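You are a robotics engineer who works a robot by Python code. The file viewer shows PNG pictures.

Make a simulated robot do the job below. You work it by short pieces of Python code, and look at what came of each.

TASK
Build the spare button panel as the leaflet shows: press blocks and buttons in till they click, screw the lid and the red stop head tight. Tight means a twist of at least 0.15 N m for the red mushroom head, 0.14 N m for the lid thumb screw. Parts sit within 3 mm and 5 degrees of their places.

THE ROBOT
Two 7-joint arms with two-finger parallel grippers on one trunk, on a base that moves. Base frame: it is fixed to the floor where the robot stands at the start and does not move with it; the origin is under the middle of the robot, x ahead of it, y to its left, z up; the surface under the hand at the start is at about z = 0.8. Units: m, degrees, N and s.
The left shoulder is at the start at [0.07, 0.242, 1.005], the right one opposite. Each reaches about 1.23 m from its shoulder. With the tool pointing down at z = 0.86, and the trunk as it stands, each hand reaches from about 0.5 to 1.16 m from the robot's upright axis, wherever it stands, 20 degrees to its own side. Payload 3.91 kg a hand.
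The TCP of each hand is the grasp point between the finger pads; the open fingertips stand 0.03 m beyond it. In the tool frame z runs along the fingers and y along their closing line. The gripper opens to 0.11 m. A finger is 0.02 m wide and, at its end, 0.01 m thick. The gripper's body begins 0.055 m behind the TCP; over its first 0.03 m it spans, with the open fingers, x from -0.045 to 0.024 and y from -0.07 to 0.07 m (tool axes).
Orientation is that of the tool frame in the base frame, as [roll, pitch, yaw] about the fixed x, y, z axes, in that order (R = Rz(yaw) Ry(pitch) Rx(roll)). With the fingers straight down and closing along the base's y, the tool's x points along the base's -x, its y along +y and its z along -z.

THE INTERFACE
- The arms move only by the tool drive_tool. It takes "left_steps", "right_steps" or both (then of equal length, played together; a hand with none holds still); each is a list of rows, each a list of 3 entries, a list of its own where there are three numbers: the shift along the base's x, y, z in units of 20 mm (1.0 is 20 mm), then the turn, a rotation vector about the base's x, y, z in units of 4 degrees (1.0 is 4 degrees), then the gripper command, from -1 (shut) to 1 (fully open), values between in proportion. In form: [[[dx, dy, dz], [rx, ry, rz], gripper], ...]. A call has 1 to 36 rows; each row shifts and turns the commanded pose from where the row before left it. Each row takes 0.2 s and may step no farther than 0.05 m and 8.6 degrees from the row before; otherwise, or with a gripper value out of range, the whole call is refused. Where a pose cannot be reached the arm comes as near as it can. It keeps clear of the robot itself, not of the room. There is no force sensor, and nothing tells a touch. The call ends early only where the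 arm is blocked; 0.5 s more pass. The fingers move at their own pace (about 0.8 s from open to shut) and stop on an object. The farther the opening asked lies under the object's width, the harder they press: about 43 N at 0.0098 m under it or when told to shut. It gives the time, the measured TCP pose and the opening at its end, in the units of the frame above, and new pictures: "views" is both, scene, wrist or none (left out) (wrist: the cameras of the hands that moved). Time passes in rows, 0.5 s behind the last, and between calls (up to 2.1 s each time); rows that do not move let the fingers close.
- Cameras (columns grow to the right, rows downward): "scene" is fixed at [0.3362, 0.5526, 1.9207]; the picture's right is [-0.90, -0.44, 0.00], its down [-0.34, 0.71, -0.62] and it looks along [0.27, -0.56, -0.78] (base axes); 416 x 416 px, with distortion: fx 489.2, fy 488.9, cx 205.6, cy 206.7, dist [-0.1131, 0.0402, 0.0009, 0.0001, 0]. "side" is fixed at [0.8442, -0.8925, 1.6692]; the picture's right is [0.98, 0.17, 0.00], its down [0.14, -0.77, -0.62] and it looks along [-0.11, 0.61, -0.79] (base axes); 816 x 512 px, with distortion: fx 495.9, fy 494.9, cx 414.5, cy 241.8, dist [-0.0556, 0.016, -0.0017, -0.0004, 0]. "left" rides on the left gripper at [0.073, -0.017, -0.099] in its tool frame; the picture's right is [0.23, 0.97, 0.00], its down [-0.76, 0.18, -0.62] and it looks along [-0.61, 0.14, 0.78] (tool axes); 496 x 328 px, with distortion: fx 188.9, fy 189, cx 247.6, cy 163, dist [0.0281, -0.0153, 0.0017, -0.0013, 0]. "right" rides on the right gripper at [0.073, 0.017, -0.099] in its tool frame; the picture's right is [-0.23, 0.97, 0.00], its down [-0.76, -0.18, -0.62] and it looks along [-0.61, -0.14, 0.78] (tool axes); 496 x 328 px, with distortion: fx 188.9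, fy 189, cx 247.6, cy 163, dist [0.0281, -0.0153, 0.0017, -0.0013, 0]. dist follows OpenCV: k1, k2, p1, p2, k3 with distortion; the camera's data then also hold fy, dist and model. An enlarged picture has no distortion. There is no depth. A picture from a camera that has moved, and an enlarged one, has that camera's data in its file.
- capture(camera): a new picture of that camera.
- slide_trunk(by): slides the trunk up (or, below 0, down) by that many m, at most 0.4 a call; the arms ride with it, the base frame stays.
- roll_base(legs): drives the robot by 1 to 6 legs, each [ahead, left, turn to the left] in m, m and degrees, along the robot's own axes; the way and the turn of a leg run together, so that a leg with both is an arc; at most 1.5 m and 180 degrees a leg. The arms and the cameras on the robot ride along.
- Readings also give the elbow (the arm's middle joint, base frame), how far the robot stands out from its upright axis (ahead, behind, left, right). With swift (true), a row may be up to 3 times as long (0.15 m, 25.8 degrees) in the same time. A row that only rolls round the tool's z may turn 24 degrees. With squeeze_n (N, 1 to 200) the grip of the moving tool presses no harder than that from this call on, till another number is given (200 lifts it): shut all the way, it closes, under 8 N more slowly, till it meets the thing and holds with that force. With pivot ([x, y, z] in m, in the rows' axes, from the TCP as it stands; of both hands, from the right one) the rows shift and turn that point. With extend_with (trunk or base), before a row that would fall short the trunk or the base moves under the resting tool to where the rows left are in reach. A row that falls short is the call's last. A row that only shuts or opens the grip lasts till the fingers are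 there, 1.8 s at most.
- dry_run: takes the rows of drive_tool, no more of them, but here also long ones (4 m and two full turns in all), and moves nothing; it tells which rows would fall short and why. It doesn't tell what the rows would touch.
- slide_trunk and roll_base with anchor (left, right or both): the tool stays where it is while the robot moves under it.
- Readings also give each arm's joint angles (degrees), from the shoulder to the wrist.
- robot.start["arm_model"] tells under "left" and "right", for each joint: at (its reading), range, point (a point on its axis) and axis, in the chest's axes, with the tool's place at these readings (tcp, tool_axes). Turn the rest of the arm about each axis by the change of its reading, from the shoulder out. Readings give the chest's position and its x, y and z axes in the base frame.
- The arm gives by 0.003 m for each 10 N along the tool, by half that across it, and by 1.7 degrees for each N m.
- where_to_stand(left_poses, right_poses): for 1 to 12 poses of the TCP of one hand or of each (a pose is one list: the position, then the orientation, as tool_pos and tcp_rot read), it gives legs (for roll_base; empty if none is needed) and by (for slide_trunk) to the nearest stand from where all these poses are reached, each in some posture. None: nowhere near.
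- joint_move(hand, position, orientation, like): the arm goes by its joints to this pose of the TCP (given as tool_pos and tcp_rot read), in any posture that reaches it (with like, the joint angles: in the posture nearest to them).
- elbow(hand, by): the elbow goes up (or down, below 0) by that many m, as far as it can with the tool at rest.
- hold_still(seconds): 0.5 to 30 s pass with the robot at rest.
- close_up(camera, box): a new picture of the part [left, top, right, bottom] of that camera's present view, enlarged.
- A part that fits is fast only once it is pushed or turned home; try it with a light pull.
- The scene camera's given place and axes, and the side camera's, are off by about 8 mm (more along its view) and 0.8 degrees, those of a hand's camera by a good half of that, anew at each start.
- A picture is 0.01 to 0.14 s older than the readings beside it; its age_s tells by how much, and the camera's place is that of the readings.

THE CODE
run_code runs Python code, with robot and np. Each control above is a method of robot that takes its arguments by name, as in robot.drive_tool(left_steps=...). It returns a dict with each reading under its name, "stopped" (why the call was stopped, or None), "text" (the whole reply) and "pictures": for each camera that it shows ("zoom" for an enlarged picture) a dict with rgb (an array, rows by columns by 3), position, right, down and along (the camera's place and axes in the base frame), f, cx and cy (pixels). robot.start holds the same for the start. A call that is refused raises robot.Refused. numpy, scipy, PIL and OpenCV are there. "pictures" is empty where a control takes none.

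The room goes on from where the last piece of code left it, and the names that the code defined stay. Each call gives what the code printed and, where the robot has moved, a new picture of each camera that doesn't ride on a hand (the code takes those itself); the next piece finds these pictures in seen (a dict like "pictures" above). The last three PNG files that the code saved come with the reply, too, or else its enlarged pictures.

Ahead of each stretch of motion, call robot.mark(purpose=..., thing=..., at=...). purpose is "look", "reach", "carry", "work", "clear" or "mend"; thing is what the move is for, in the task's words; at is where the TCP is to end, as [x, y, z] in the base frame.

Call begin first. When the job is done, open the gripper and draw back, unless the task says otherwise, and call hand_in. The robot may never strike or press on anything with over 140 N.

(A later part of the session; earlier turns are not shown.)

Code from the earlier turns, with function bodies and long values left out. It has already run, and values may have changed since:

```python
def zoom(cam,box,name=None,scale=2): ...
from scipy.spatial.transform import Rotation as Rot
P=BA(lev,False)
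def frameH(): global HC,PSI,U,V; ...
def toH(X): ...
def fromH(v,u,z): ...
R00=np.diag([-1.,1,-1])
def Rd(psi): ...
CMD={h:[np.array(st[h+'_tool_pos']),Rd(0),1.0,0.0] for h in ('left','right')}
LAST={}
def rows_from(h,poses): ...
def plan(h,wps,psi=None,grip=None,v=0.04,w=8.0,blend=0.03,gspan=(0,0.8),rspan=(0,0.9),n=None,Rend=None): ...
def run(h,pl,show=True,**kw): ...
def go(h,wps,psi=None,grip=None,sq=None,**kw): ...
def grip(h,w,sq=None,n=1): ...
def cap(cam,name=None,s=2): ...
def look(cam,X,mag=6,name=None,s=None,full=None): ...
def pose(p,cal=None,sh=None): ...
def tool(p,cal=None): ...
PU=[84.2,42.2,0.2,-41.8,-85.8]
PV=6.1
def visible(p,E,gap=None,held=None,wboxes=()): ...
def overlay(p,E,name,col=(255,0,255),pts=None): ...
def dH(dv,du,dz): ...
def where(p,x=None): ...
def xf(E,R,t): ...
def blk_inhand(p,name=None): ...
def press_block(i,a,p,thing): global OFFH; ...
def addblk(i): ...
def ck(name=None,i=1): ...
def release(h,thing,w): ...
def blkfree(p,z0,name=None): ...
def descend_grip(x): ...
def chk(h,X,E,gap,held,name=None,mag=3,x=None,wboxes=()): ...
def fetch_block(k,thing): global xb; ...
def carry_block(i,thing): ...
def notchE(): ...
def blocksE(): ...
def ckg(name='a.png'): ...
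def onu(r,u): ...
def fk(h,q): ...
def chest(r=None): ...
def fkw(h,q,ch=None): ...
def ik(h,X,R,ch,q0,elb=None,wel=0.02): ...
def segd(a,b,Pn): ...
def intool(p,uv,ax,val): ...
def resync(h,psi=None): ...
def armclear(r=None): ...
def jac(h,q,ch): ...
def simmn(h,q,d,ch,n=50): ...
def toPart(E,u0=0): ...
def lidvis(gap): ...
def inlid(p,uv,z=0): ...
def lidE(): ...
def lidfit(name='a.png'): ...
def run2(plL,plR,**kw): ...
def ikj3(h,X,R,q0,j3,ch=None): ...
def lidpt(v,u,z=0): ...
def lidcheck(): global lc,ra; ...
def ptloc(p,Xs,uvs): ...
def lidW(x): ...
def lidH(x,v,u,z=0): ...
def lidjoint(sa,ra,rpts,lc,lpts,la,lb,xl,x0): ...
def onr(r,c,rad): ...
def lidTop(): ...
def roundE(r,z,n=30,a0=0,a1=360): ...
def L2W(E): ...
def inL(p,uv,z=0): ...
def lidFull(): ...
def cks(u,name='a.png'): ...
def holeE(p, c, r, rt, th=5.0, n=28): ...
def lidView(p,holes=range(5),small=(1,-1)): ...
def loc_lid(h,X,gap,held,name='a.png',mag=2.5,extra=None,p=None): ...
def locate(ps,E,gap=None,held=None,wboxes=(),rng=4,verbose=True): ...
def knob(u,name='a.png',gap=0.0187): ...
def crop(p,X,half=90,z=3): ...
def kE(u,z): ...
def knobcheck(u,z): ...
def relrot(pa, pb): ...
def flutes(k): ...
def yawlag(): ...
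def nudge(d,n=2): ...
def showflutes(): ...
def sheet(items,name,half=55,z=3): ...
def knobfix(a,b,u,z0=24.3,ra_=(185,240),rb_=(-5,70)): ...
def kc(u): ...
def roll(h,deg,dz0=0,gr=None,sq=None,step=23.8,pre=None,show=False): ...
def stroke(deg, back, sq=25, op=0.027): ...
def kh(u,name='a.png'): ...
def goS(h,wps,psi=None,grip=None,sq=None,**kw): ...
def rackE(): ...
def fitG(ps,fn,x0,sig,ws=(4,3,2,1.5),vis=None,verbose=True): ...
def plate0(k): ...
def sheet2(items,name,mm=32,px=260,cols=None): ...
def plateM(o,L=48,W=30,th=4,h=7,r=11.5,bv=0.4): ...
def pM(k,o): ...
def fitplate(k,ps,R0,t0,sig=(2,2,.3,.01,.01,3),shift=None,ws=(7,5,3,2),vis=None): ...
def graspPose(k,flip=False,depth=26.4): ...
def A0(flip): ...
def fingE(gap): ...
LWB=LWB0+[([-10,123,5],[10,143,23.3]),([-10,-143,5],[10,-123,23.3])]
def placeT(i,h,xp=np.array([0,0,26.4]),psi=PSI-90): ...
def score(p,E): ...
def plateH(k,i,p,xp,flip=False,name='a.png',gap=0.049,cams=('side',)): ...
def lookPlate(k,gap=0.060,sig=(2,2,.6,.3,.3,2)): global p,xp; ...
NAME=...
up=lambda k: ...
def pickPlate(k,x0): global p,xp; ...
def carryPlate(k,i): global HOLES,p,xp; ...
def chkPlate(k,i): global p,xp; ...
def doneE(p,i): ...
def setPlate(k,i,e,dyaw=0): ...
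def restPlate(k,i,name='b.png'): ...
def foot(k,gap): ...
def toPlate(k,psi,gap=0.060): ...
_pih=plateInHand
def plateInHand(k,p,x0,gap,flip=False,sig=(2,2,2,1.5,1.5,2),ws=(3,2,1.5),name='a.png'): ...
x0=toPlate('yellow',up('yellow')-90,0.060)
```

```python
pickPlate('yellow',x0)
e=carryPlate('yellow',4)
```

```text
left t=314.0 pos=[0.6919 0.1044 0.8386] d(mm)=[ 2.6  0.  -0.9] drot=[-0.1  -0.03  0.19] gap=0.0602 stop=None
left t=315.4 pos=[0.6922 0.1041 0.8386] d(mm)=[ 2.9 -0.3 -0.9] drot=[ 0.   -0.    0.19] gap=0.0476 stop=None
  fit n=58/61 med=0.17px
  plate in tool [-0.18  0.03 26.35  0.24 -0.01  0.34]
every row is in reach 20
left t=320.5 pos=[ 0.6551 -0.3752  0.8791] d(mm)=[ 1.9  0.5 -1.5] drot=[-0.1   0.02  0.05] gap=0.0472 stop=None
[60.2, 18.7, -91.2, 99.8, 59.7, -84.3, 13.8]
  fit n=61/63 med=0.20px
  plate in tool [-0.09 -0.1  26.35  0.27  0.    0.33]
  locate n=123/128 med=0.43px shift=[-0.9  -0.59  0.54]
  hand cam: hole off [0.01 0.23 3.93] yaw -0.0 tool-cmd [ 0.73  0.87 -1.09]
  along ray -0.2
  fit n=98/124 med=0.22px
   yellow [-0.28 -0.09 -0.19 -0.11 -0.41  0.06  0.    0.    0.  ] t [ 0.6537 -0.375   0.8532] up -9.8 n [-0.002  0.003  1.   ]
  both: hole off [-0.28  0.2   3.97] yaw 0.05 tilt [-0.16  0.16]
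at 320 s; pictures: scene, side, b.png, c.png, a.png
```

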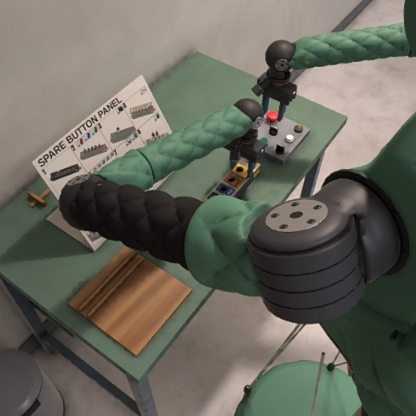

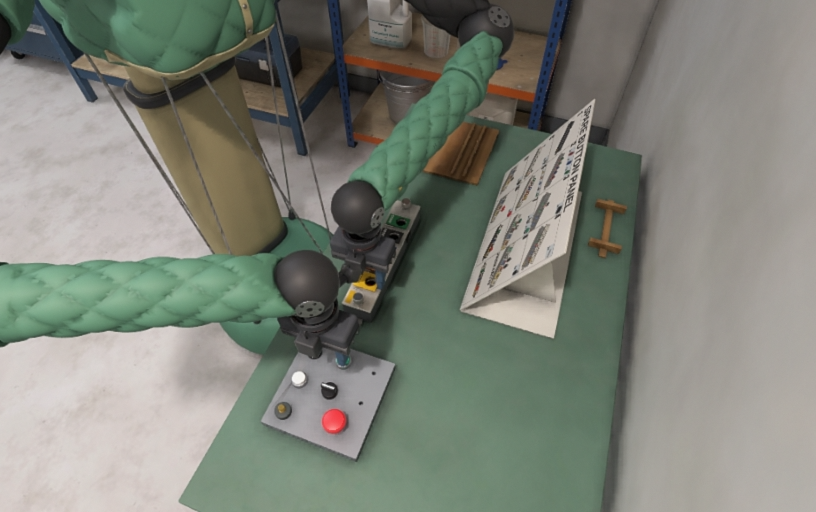

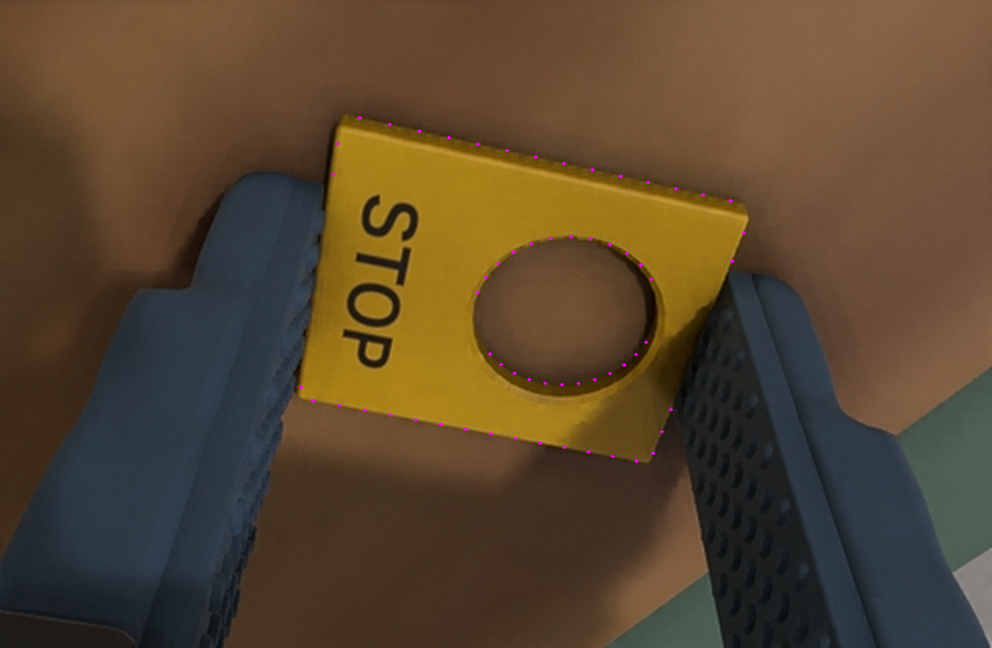

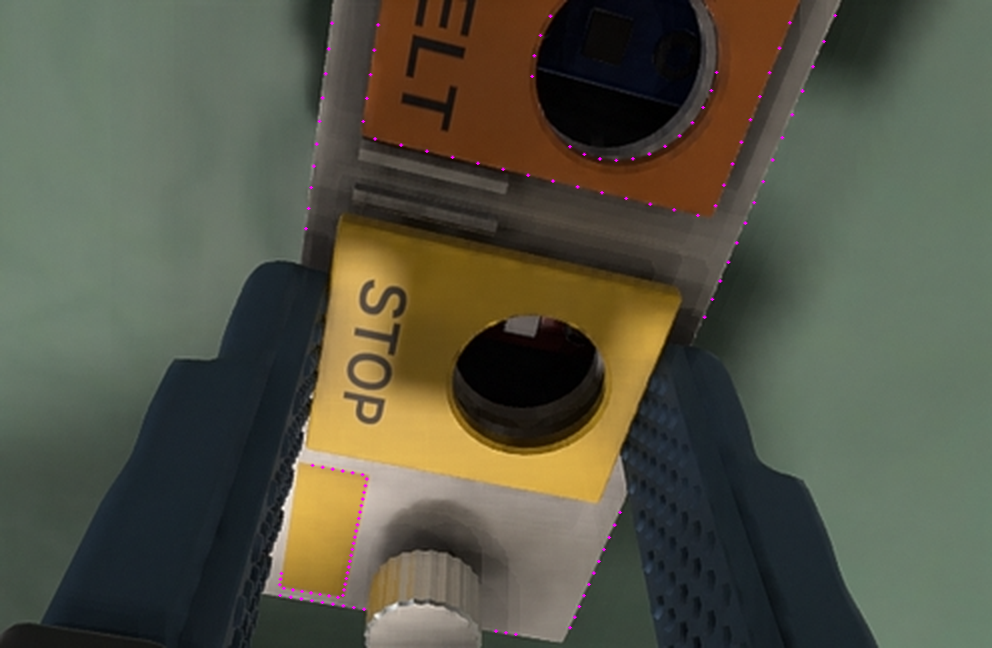

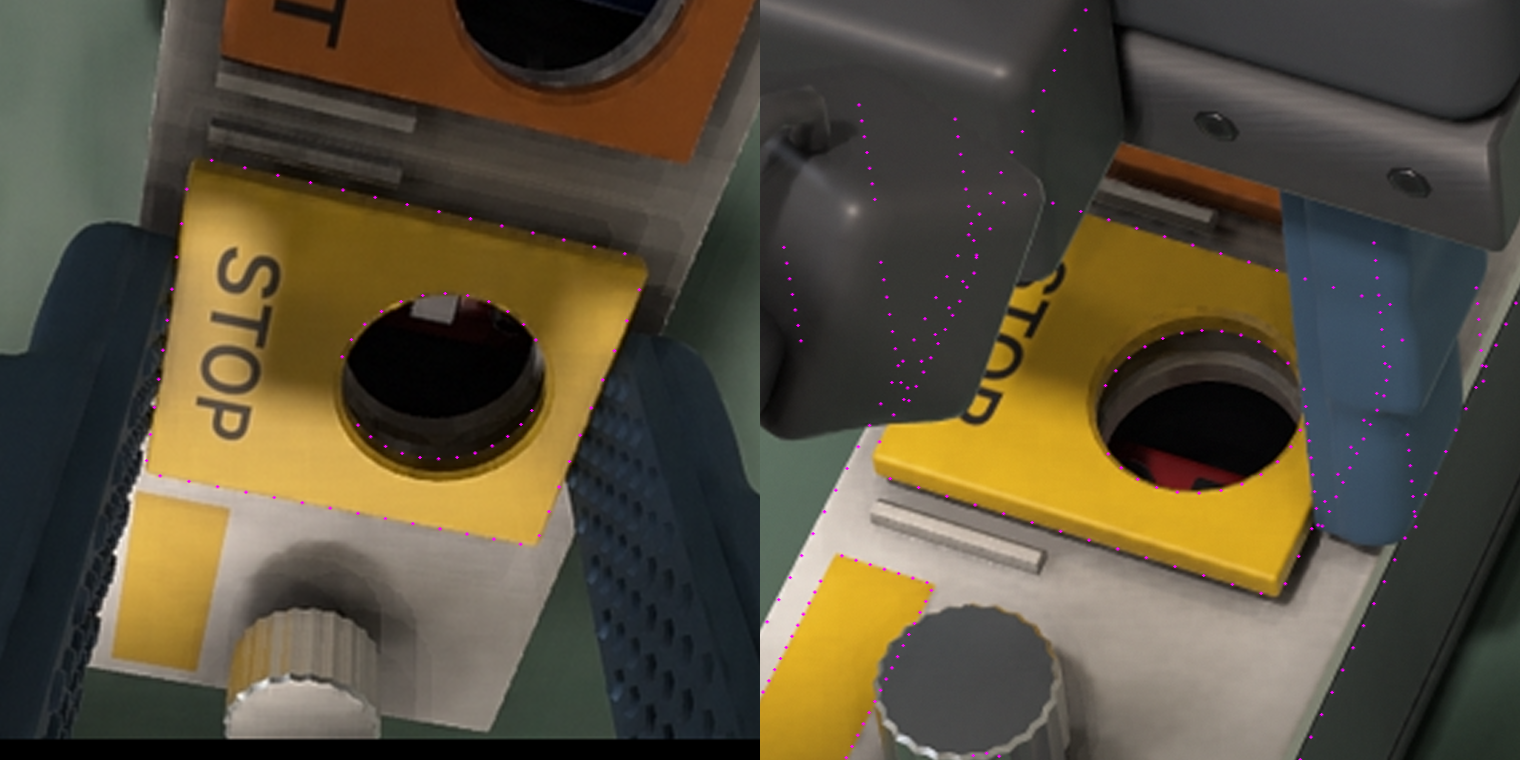

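```python
e=setPlate('yellow',4,np.array([-0.2,0.2,4.9]),0)
```

```text
left t=321.3 pos=[ 0.6545 -0.3766  0.8755] d(mm)=[ 1.2 -0.7  0.1] drot=[-0.1   0.02  0.05] gap=0.0472 stop=None
  fit n=61/64 med=0.27px
  plate in tool [-0.06 -0.09 26.32  0.23 -0.2   0.34]
  locate n=125/132 med=0.30px shift=[-0.27  0.35 -0.38]
  hand cam: hole off [-0.3   0.14  0.19] yaw -0.01 tool-cmd [0.31 0.93 0.33]
  along ray 0.0
  fit n=98/123 med=0.31px
   yellow [-0.04 -0.28  0.04 -0.1   0.48  0.62  0.    0.    0.  ] t [ 0.6536 -0.3754  0.8495] up -9.2 n [0.013 0.003 1.   ]
  both: hole off [-0.29 -0.07  0.17] yaw 0.61 tilt [0.69 0.31]
at 321 s; pictures: scene, side, c.png, a.png
```

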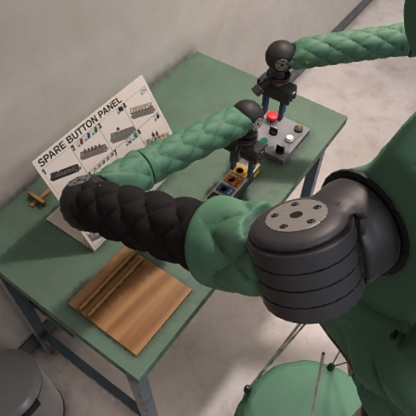

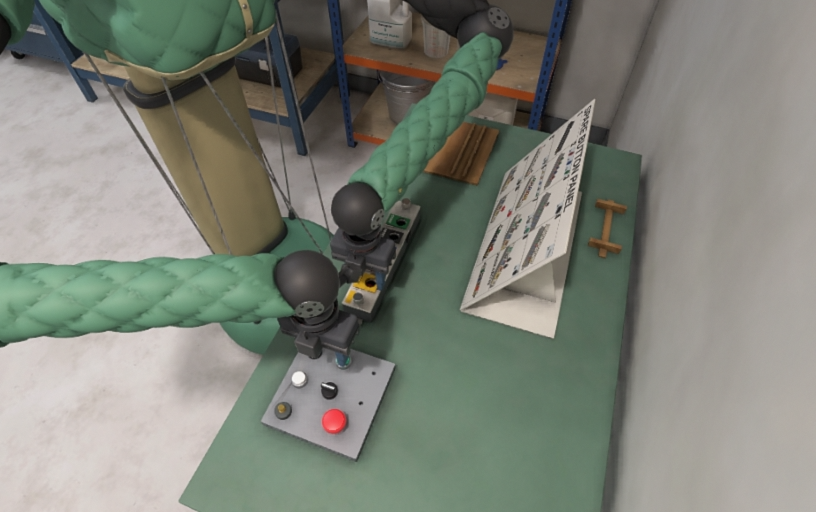

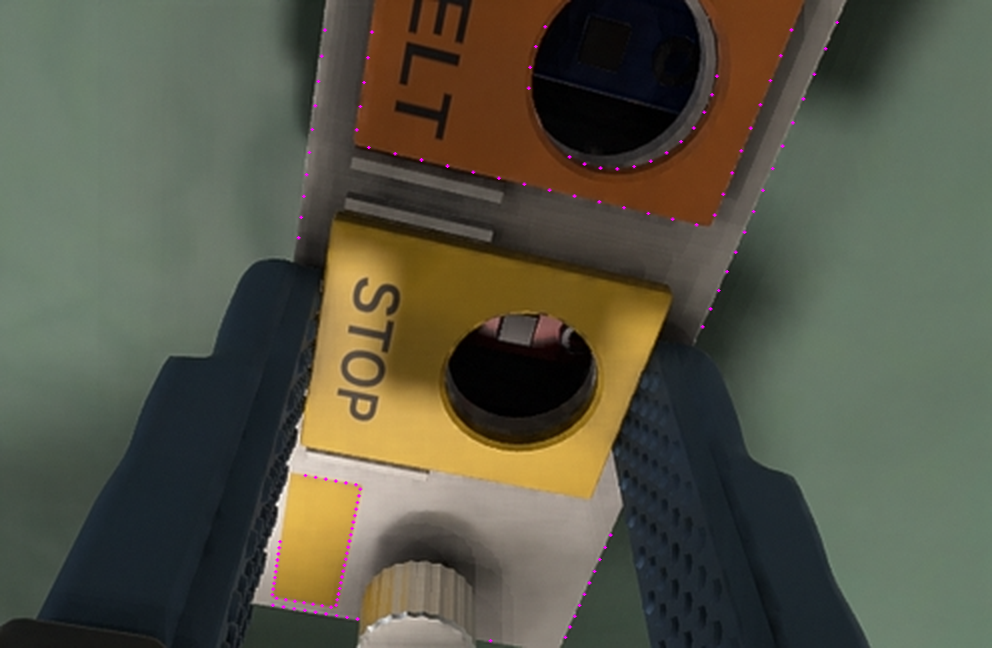

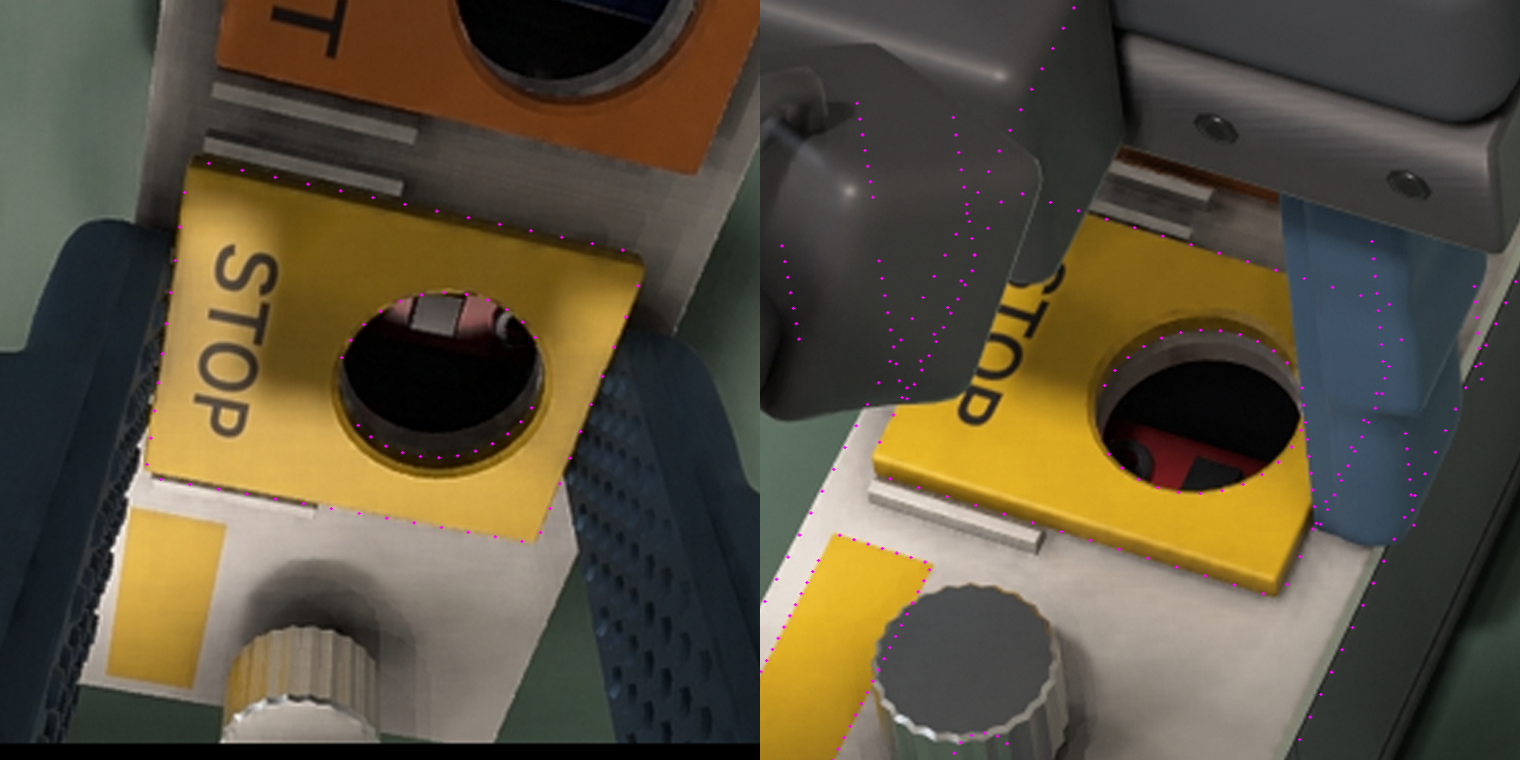

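```python
tgt=np.array([0.70,0.19,0.96]); p0=CMD['left'][0]
robot.mark(purpose='clear',thing=NAME['yellow'],at=[float(a) for a in tgt])
grip('left',0.060,sq=200)
go('left',[np.r_[p0[:2],0.935],tgt],v=0.046,blend=0.03)
restPlate('yellow',4,'b.png')
look('scene',fromH(0,0,5),3.2,'a.png',s=2.5); look('side',fromH(0,0,5),4,'c.png')
```

```text
left t=322.1 pos=[ 0.6549 -0.3755  0.8738] d(mm)=[ 1.6  0.4 -1.6] drot=[ 0.08 -0.12  0.15] gap=0.0606 stop=None
left t=326.6 pos=[0.7015 0.1903 0.9586] d(mm)=[ 1.5  0.3 -1.4] drot=[-0.1   0.02  0.15] gap=0.0603 stop=None
  fit n=49/72 med=0.46px
   yellow [-0.75  0.03 -0.   -0.   -0.    0.21  0.    0.    0.  ] t [ 0.6534 -0.3753  0.8492] up -9.6 n [0. 0. 1.]
  rest off [-0.54 -0.1  -0.  ]
at 327 s; pictures: scene, side, b.png, a.png, c.png
```

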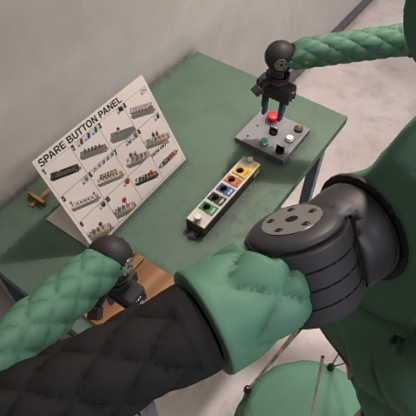

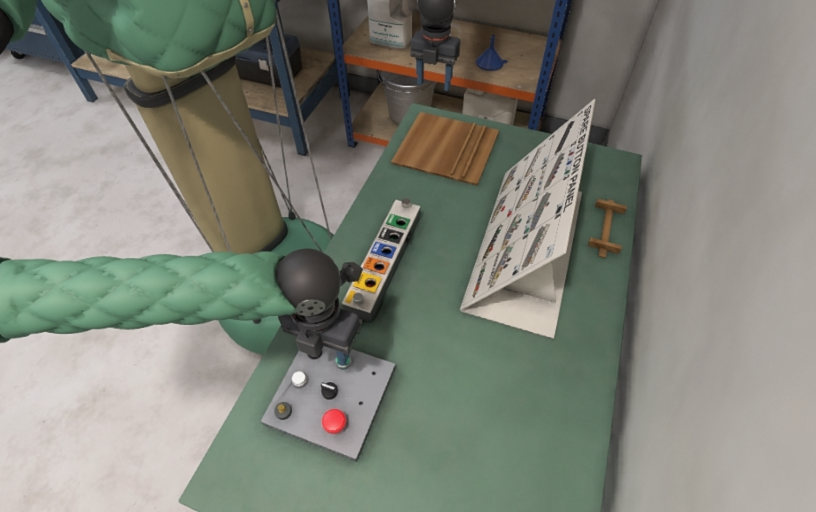

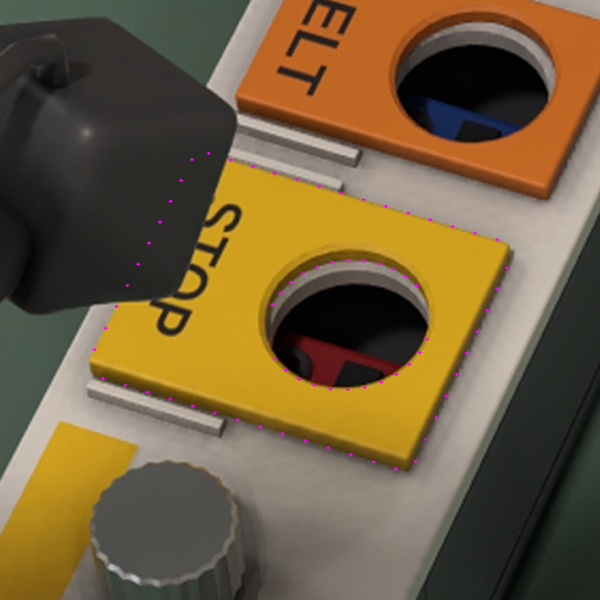

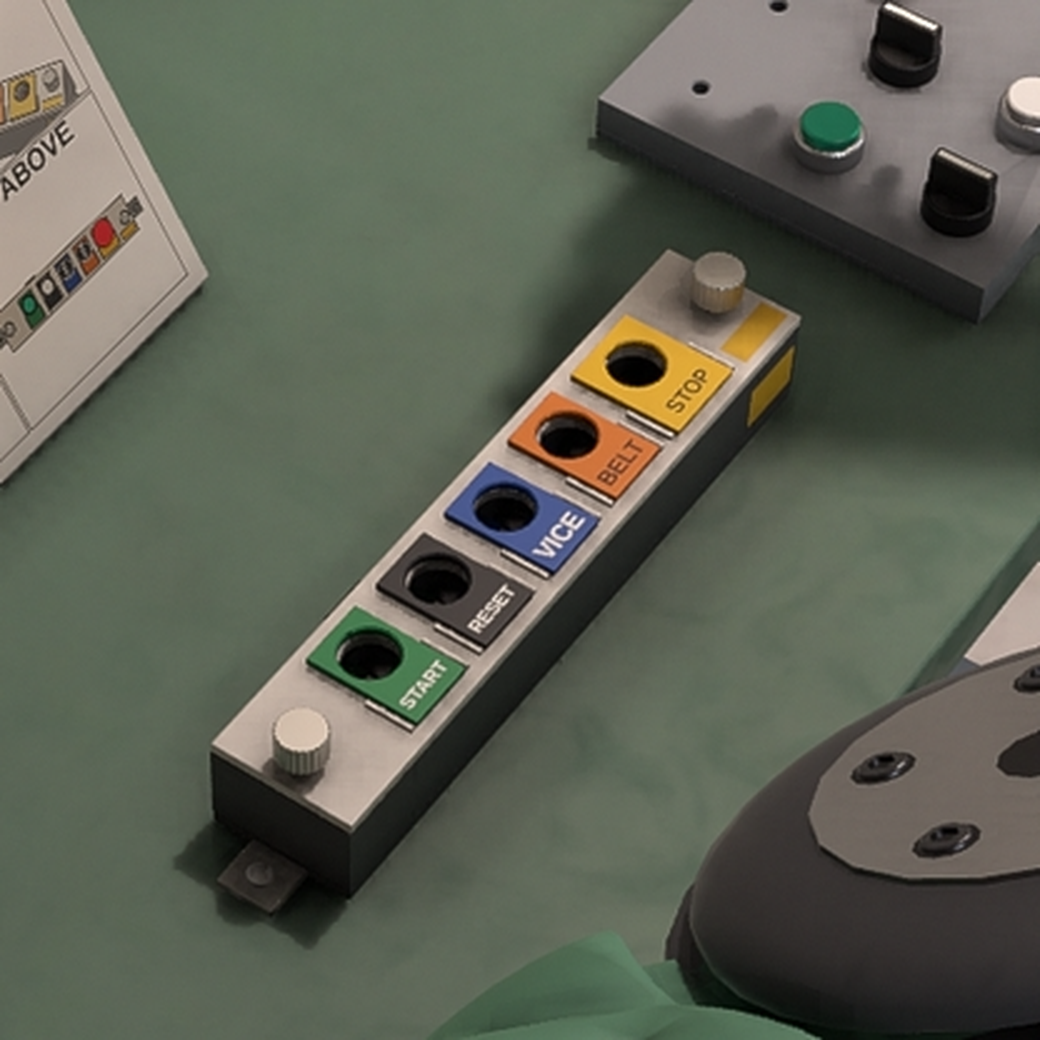

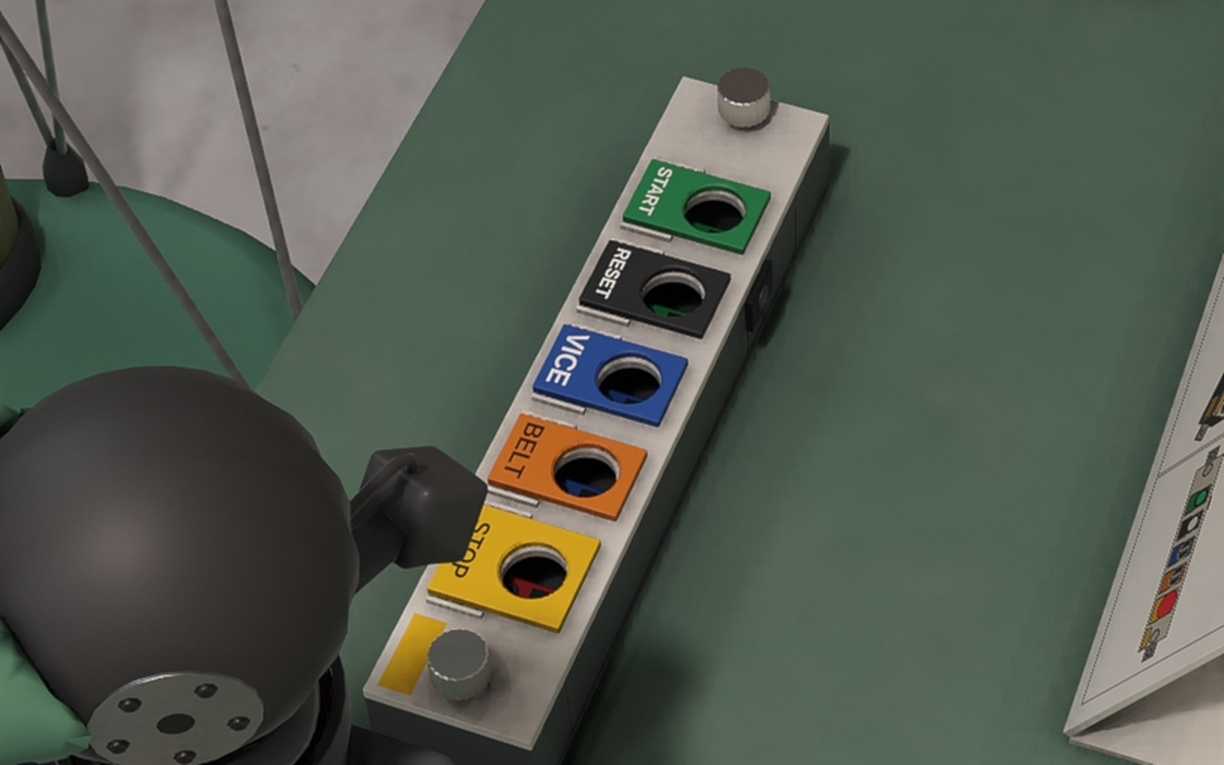

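```python
FSc=cap('scene')
q=zoom('scene',[84,150,164,230],'a.png',2.5)
FR=cap('right'); g1=look('right',P['green'],6,'b.png',full=FR)
g2=look('scene',fromH(0,-290,-10),6,'c.png',s=2.5,full=FSc)
```

```text
at 327 s; pictures: a.png, b.png, c.png
```

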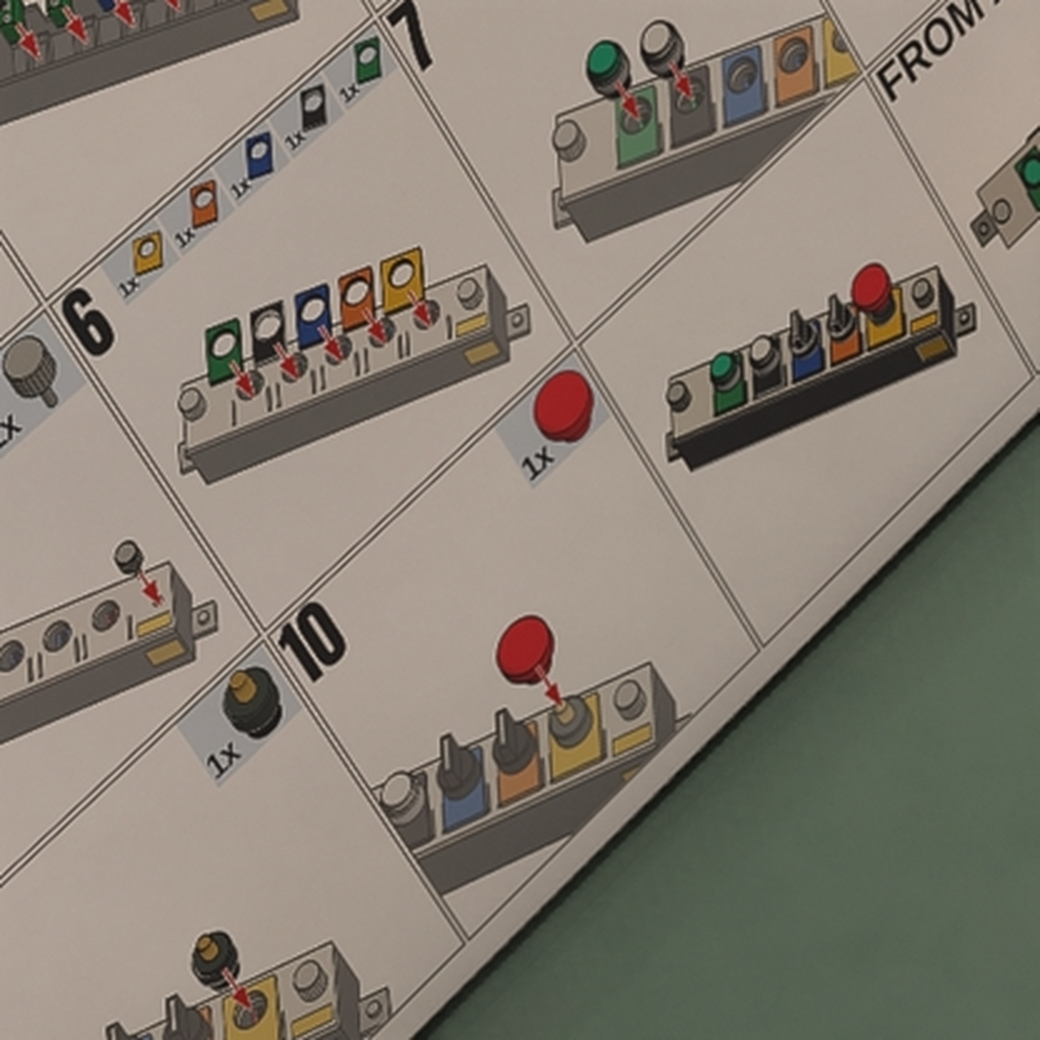

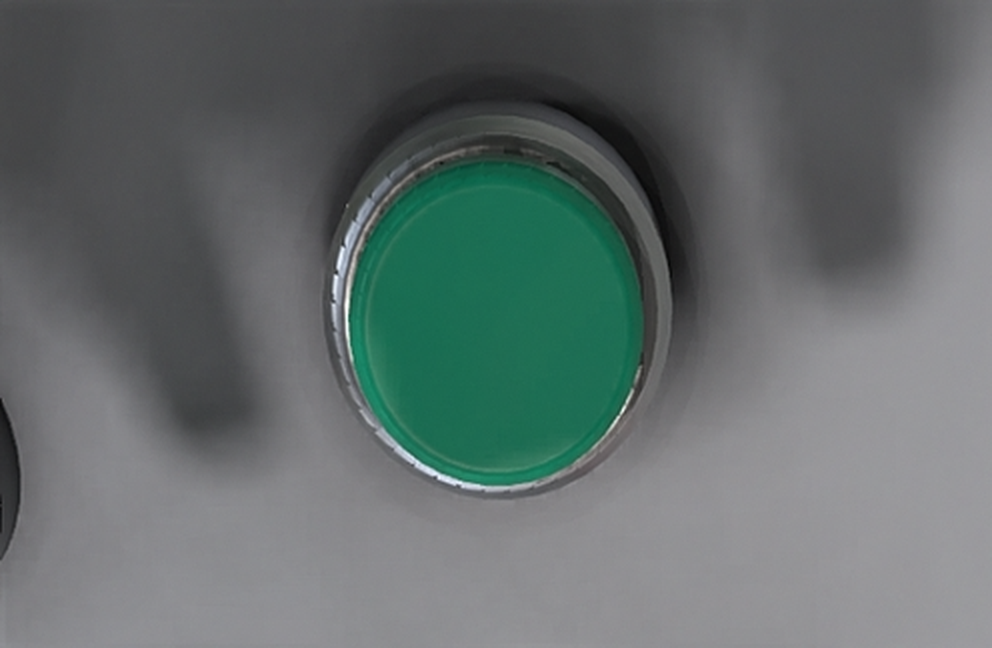

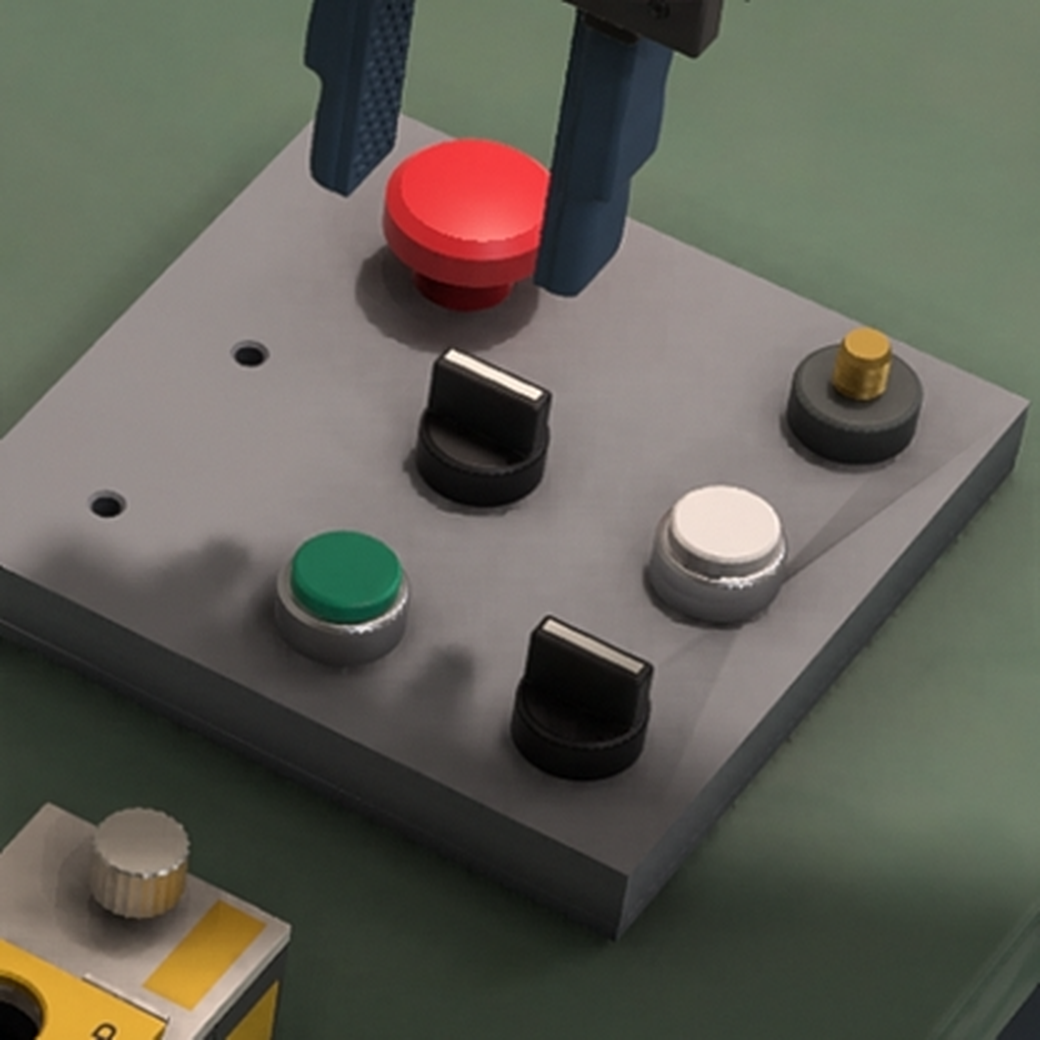

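```python
def revSel(prof,o,crease=(),step=9):
    # prof: (r,z) from the bottom up; o: camera in the part frame. Gives (kind,index,azimuth,share) of the visible outline
    prof=np.array(prof,float); d=np.diff(prof,axis=0); nn=np.c_[d[:,1],-d[:,0]]; nn/=np.linalg.norm(nn,axis=1)[:,None]; sel=[]
    zz=prof[:,1]+np.arange(len(prof))*1e-6
    def free(X):
        v=(o-X)/np.linalg.norm(o-X); Q=X+np.outer(np.arange(0.7,60,0.4),v); m=(Q[:,2]>zz[0])&(Q[:,2]<zz[-1])
        return not np.any(np.hypot(Q[m,0],Q[m,1])<np.interp(Q[m,2],zz,prof[:,0])-0.05)
    for i in range(1,len(prof)-1):
        r,z=prof[i]
        for a in np.radians(np.arange(0,360,step)):
            er=np.array([np.cos(a),np.sin(a),0]); X=er*r+[0,0,z]; v=(o-X)/np.linalg.norm(o-X); v2=np.array([v@er,v[2]]); s1,s2=nn[i-1]@v2,nn[i]@v2
            if ((s1*s2<0 and max(s1,s2)>0.02) or (i in crease and min(s1,s2)>0.1)) and free(X): sel.append((0,i,a,0))
    az=np.arctan2(o[1],o[0])
    for i in range(len(d)):
        if abs(d[i,0])<1e-6 and d[i,1]>3:
            for s in (1,-1):
                a=az+s*np.arccos(min(1,prof[i,0]/np.hypot(o[0],o[1])))
                for f in np.linspace(0.2,0.8,max(2,int(d[i,1]/2.5))):
                    if free(np.array([np.cos(a)*prof[i,0],np.sin(a)*prof[i,0],prof[i,1]+f*d[i,1]])): sel.append((1,i,a,f))
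    return np.array(sel)
def revE(prof,sel):
    prof=np.array(prof,float); i=sel[:,1].astype(int); a=sel[:,2]; q=prof[i]+(prof[np.minimum(i+1,len(prof)-1)]-prof[i])*sel[:,3:4]; k=sel[:,0]
    return np.c_[q[:,0]*np.cos(a),q[:,0]*np.sin(a),q[:,1],-np.sin(a)*(1-k),np.cos(a)*(1-k),k]
def btnP(rc=14.5,hc=10,rk=12,ht=15): return [(0,0),(rc,0),(rc,hc-1),(rc-1,hc),(rk,hc),(rk,ht-0.8),(rk-0.8,ht),(0,ht)]
def fitRev(ps,t0,pf,d0,dsig,crease=(),tsig=(2,2,.2),shift='right',ws=(6,4,3,2),gap=None):
    S={id(p):revSel(pf(*d0),(pose(p)[1]-t0)*1000,crease) for p in ps}
    def fn(p,x): return xf(revE(pf(*x[6:]),S[id(p)]),np.eye(3),t0+x[:3]/1000+(x[3:6]/1000 if p['cam']==shift else 0))
    x=fitG(ps,fn,np.r_[np.zeros(6),d0],list(tsig)+[.8,.8,.6]+list(dsig),ws=ws,vis=lambda p,E:visible(p,E,gap)); t=t0+x[:3]/1000
    print('  at',toH(t).round(2),'shift',x[3:6].round(2),'dims',x[6:].round(2)); return t,x[6:],[(p,t+[0,0,0.008],fn(p,x)) for p in ps]
RK={'green':(19.3,-250.3),'white':(-40.6,-310.3),'sel1':(-40.5,-250.4),'sel2':(19.5,-310.4),'estop':(-40.5,-370.5),'red':(79.4,-370.6)}
FS=cap('side')
t,dm,it=fitRev([g1,look('scene',fromH(*RK['green'],-12),12,full=FSc)],fromH(*RK['green'],-19),btnP,[14.5,10,12,15],[1,1,1,1],crease=(4,))
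t,dm,it2=fitRev([look('side',fromH(*RK['white'],-12),12,full=FS),look('scene',fromH(*RK['white'],-12),12,full=FSc)],fromH(*RK['white'],-19),btnP,[14.5,10,12,15],[1,1,1,1],crease=(4,))
sheet2(it+it2,'a.png',24,260,2)
```

```text
fit n=136/157 med=0.54px
  at [  19.4  -249.91  -19.01] shift [-0.28 -0.34  0.13] dims [14.06 10.4  12.17 15.8 ]
  fit n=143/161 med=0.26px
  at [ -40.61 -310.43  -18.82] shift [ 0. -0. -0.] dims [14.47 10.23 11.99 15.84]
at 327 s; pictures: a.png
```

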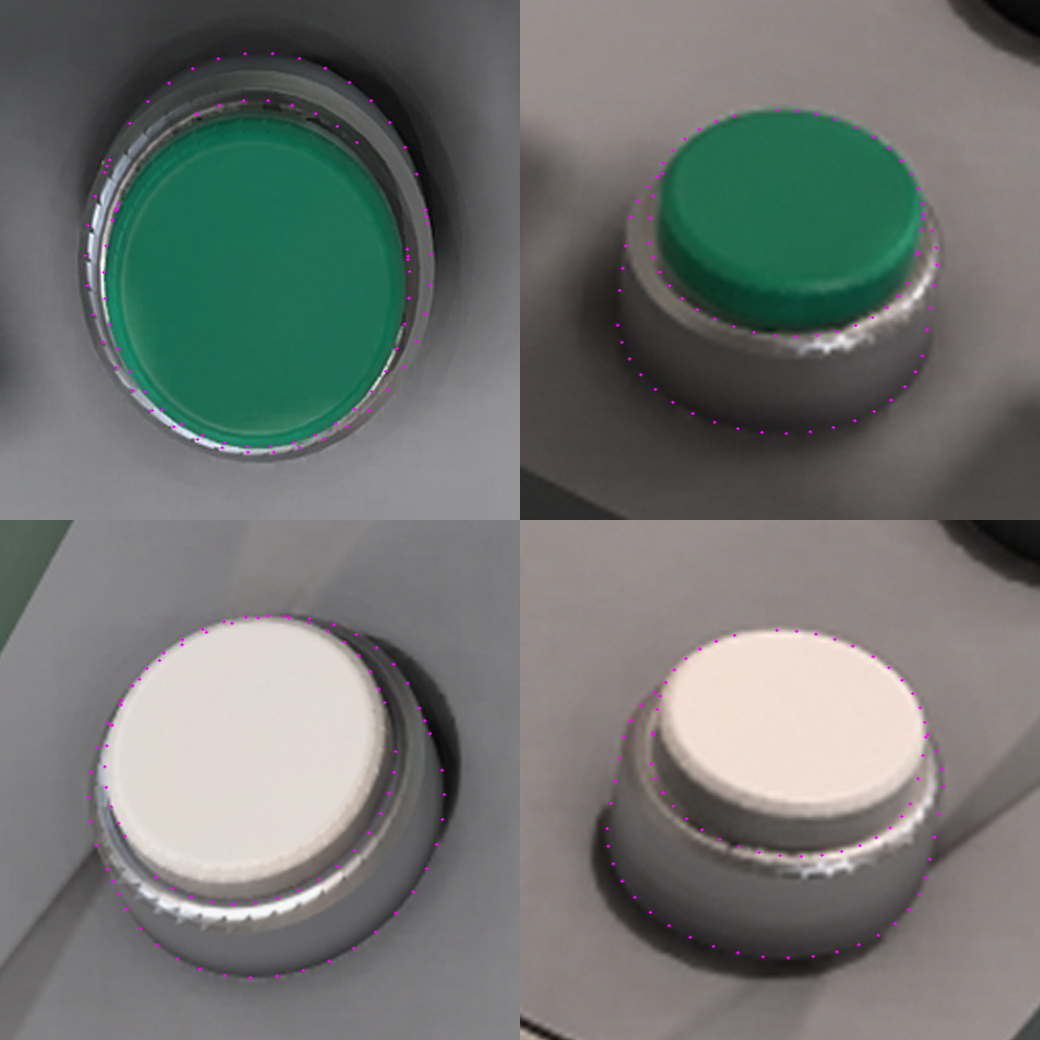

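```python
BD=[14.5,10.6,11.8,15.9]
ZG=31.85
def partInHand(p,prof,x0,gap,crease=(),sig=(2,1,1),name='a.png',grid=(3,0,0),extra=None,ws=(3,2,1.5)):
    # x: centre of the collar's underside in tool mm
    tt,Rt=tool(p); x0=np.array(x0,float); Rp=Rt@R00
    Em=revE(prof,revSel(prof,Rp.T@(pose(p)[1]-tt-Rt@x0/1000)*1000,crease,6))
    if extra is not None: Em=np.vstack([Em,extra]) if len(Em) else extra
    fn=lambda p_,x: xf(Em,Rp,tt+Rt@x/1000); vis=lambda p_,E: visible(p_,E,gap)
    E=fn(p,x0); E=E[vis(p,E)]; g=[np.arange(-a,a+.01,0.33) if a else [0] for a in grid]
    best=max((score(p,E+np.r_[Rt@[a,b,c]/1000,0,0,0]),a,b,c) for a in g[0] for b in g[1] for c in g[2])
    x=fitG([p],fn,x0+best[1:],sig,ws=ws,vis=vis); E=fn(p,x)
    if name: overlay(p,E[vis(p,E)],name)
    print('  part in tool',x.round(2)); return x
tgt=fromH(19.4,-250.1,-19+ZG+0.5)-np.array([0.5,-0.8,0])/1000; p0=CMD['right'][0]
robot.mark(purpose='reach',thing='green button',at=[float(a) for a in tgt])
go('right',[tgt+[0,0,0.035],tgt],v=0.025,blend=0.02)
FR=cap('right'); k=look('right',fromH(19.4,-250.1,-8),4,full=FR)
tt,Rt=tool(k); x0=Rt.T@(fromH(19.4,-250.1,-19)-tt)*1000; print(x0)
xb_=partInHand(k,btnP(*BD),x0,0.044,grid=(3,3,0),sig=(2,2,1))
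```

```text
right t=328.3 pos=[ 0.6443 -0.5416  0.8537] d(mm)=[-1.1 -1.8  0.3] drot=[-0.2   0.03  0.05] gap=0.0435 stop=None
[-0.7789 -0.4249 31.9638]
  fit n=83/88 med=0.19px
  part in tool [ 0.59  1.51 32.46]
at 328 s; pictures: scene, side, a.png
```

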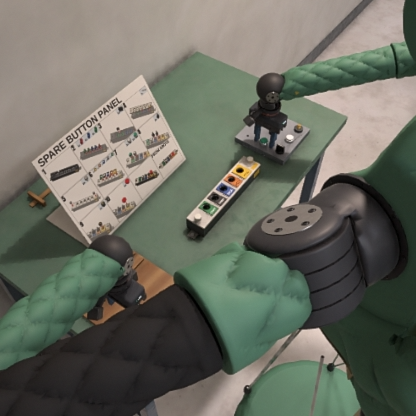

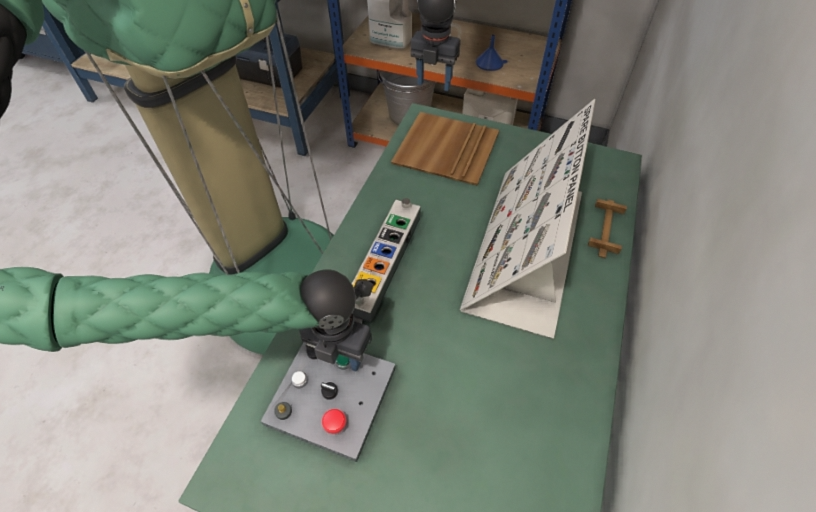

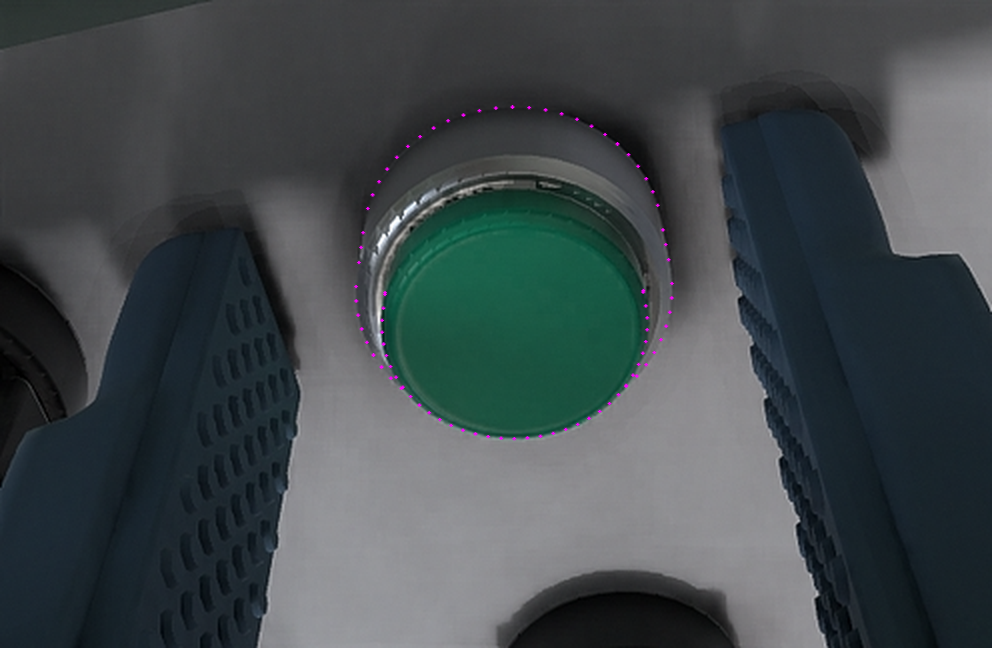

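```python
def centreGrip(x,z=ZG+0.4):
    p0,R,g,ps=CMD['right']; q=p0+R@np.array([x[0],x[1],x[2]-z])/1000
    run('right',([(q,R,g),(q,R,-1.0)],ps),squeeze_n=200)
centreGrip(xb_*[0.7,0.9,1])
k=look('right',CMD['right'][0]+[0,0,-0.022],4,full=cap('right')); k0=k
xb_=partInHand(k,btnP(*BD),[0.2,0,32.3],LAST['right_finger_gap'],grid=(3,0,0),sig=(2,1,.5))
```

```text
right t=329.3 pos=[ 0.6459 -0.5413  0.8526] d(mm)=[-0.9 -1.7 -0.6] drot=[-0.03 -0.2   0.05] gap=0.0271 stop=None
  fit n=60/64 med=0.23px
  part in tool [ 0.29 -0.07 31.75]
at 329 s; pictures: scene, side, a.png
```

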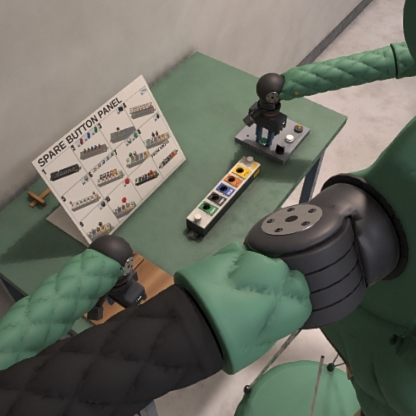

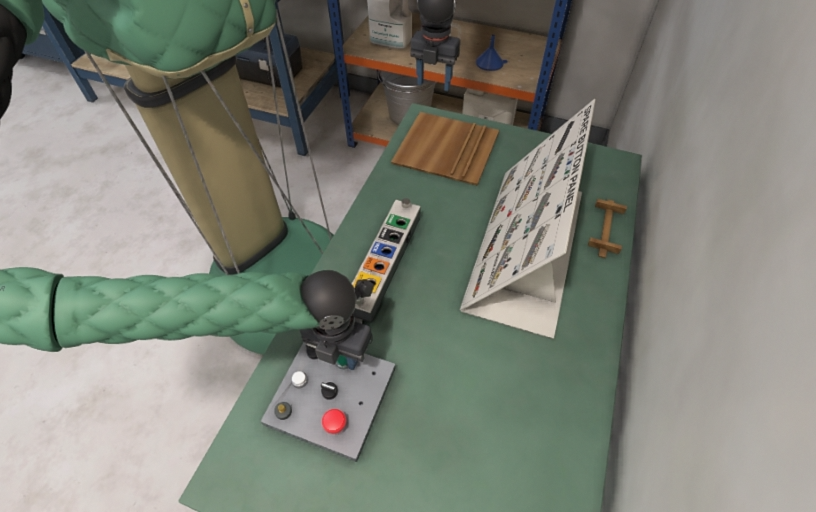

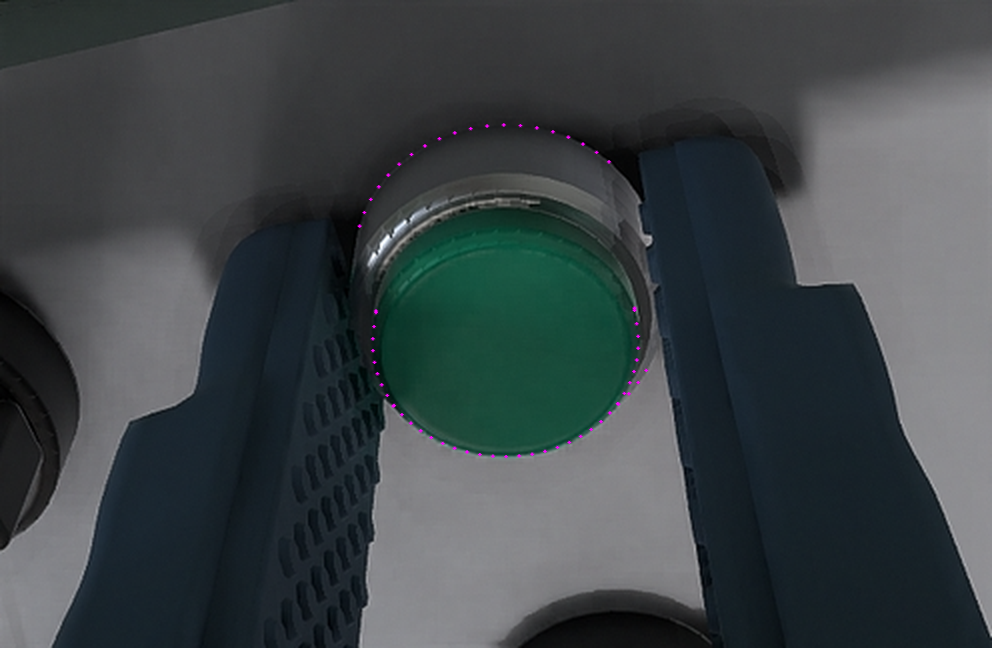

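```python
def carryBtn(thing,i,xb_,hov,psi=PSI-90,zc=92):
    p0=CMD['right'][0]; R=Rd(psi); tgt=fromH(PV,PU[i],9.2+hov)-R@xb_/1000
    robot.mark(purpose='carry',thing=thing,at=[float(a) for a in fromH(PV,PU[i],9.2+xb_[2])])
    pl1=plan('right',[p0+[0,0,0.03]],v=0.012); sv=list(CMD['right'])
    CMD['right']=[pl1[0][-1][0],sv[1],sv[2],sv[3]]
    pl2=plan('right',[np.r_[p0[:2],HC[2]+zc/1000],np.r_[tgt[:2],HC[2]+zc/1000],tgt],psi=psi,v=0.04,blend=[0.025,0.022],rspan=(0.1,0.9))
    CMD['right']=sv; poses=pl1[0][:-1]+pl2[0]
    t=robot.dry_run(right_steps=rows_from('right',poses))['text']; assert 'every row' in t,t
    r=run('right',(poses,psi)); print(r['right_joint angles'])
carryBtn('green button',0,xb_,23)
FR=cap('right'); p=look('right',fromH(0,PU[0]-5,15),2.2,full=FR)
def locR(p,held,name='a.png',boxes=()):
    E=np.vstack([lidView(p,[],small=()),doneE(p,0)]); E=E[E[:,2]>-20]
    Es=locate([p],L2W(E),LAST['right_finger_gap']+0.002,held,LWB+list(boxes)+BOXES,rng=3)
    if name: overlay(p,Es[0],name)
BOXES=[]
BBOX=([-15,-15,15],[15,15,52])
locR(p,BBOX); a=where(p,np.r_[xb_/1000,0,0,0])
tt,Rt=tool(p); X=tt+Rt@xb_/1000
s_=look('side',X,12); c_=look('scene',X,12)
pr=btnP(*BD)
sheet2([(q,X-[0,0,0.005],xf(revE(pr,revSel(pr,(pose(q)[1]-X)*1000)),np.eye(3),X)) for q in (s_,c_)],'b.png',36,380)
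```

```text
right t=333.2 pos=[ 0.6906 -0.211   0.9033] d(mm)=[ 0.7 -1.7 -0.7] drot=[ 0.06 -0.21  0.05] gap=0.0271 stop=None
[60.3, 26.2, -91.9, 111.0, -120.9, 85.6, -24.2]
  locate n=108/109 med=0.34px shift=[-0.49 -0.99 -0.41]
  part at H [ 6.02 81.09 31.45] yaw -89.81 tilt [ 0.04 -0.21]  tool-cmd [-0.19 -3.15 -0.75]
at 333 s; pictures: scene, side, a.png, b.png
```

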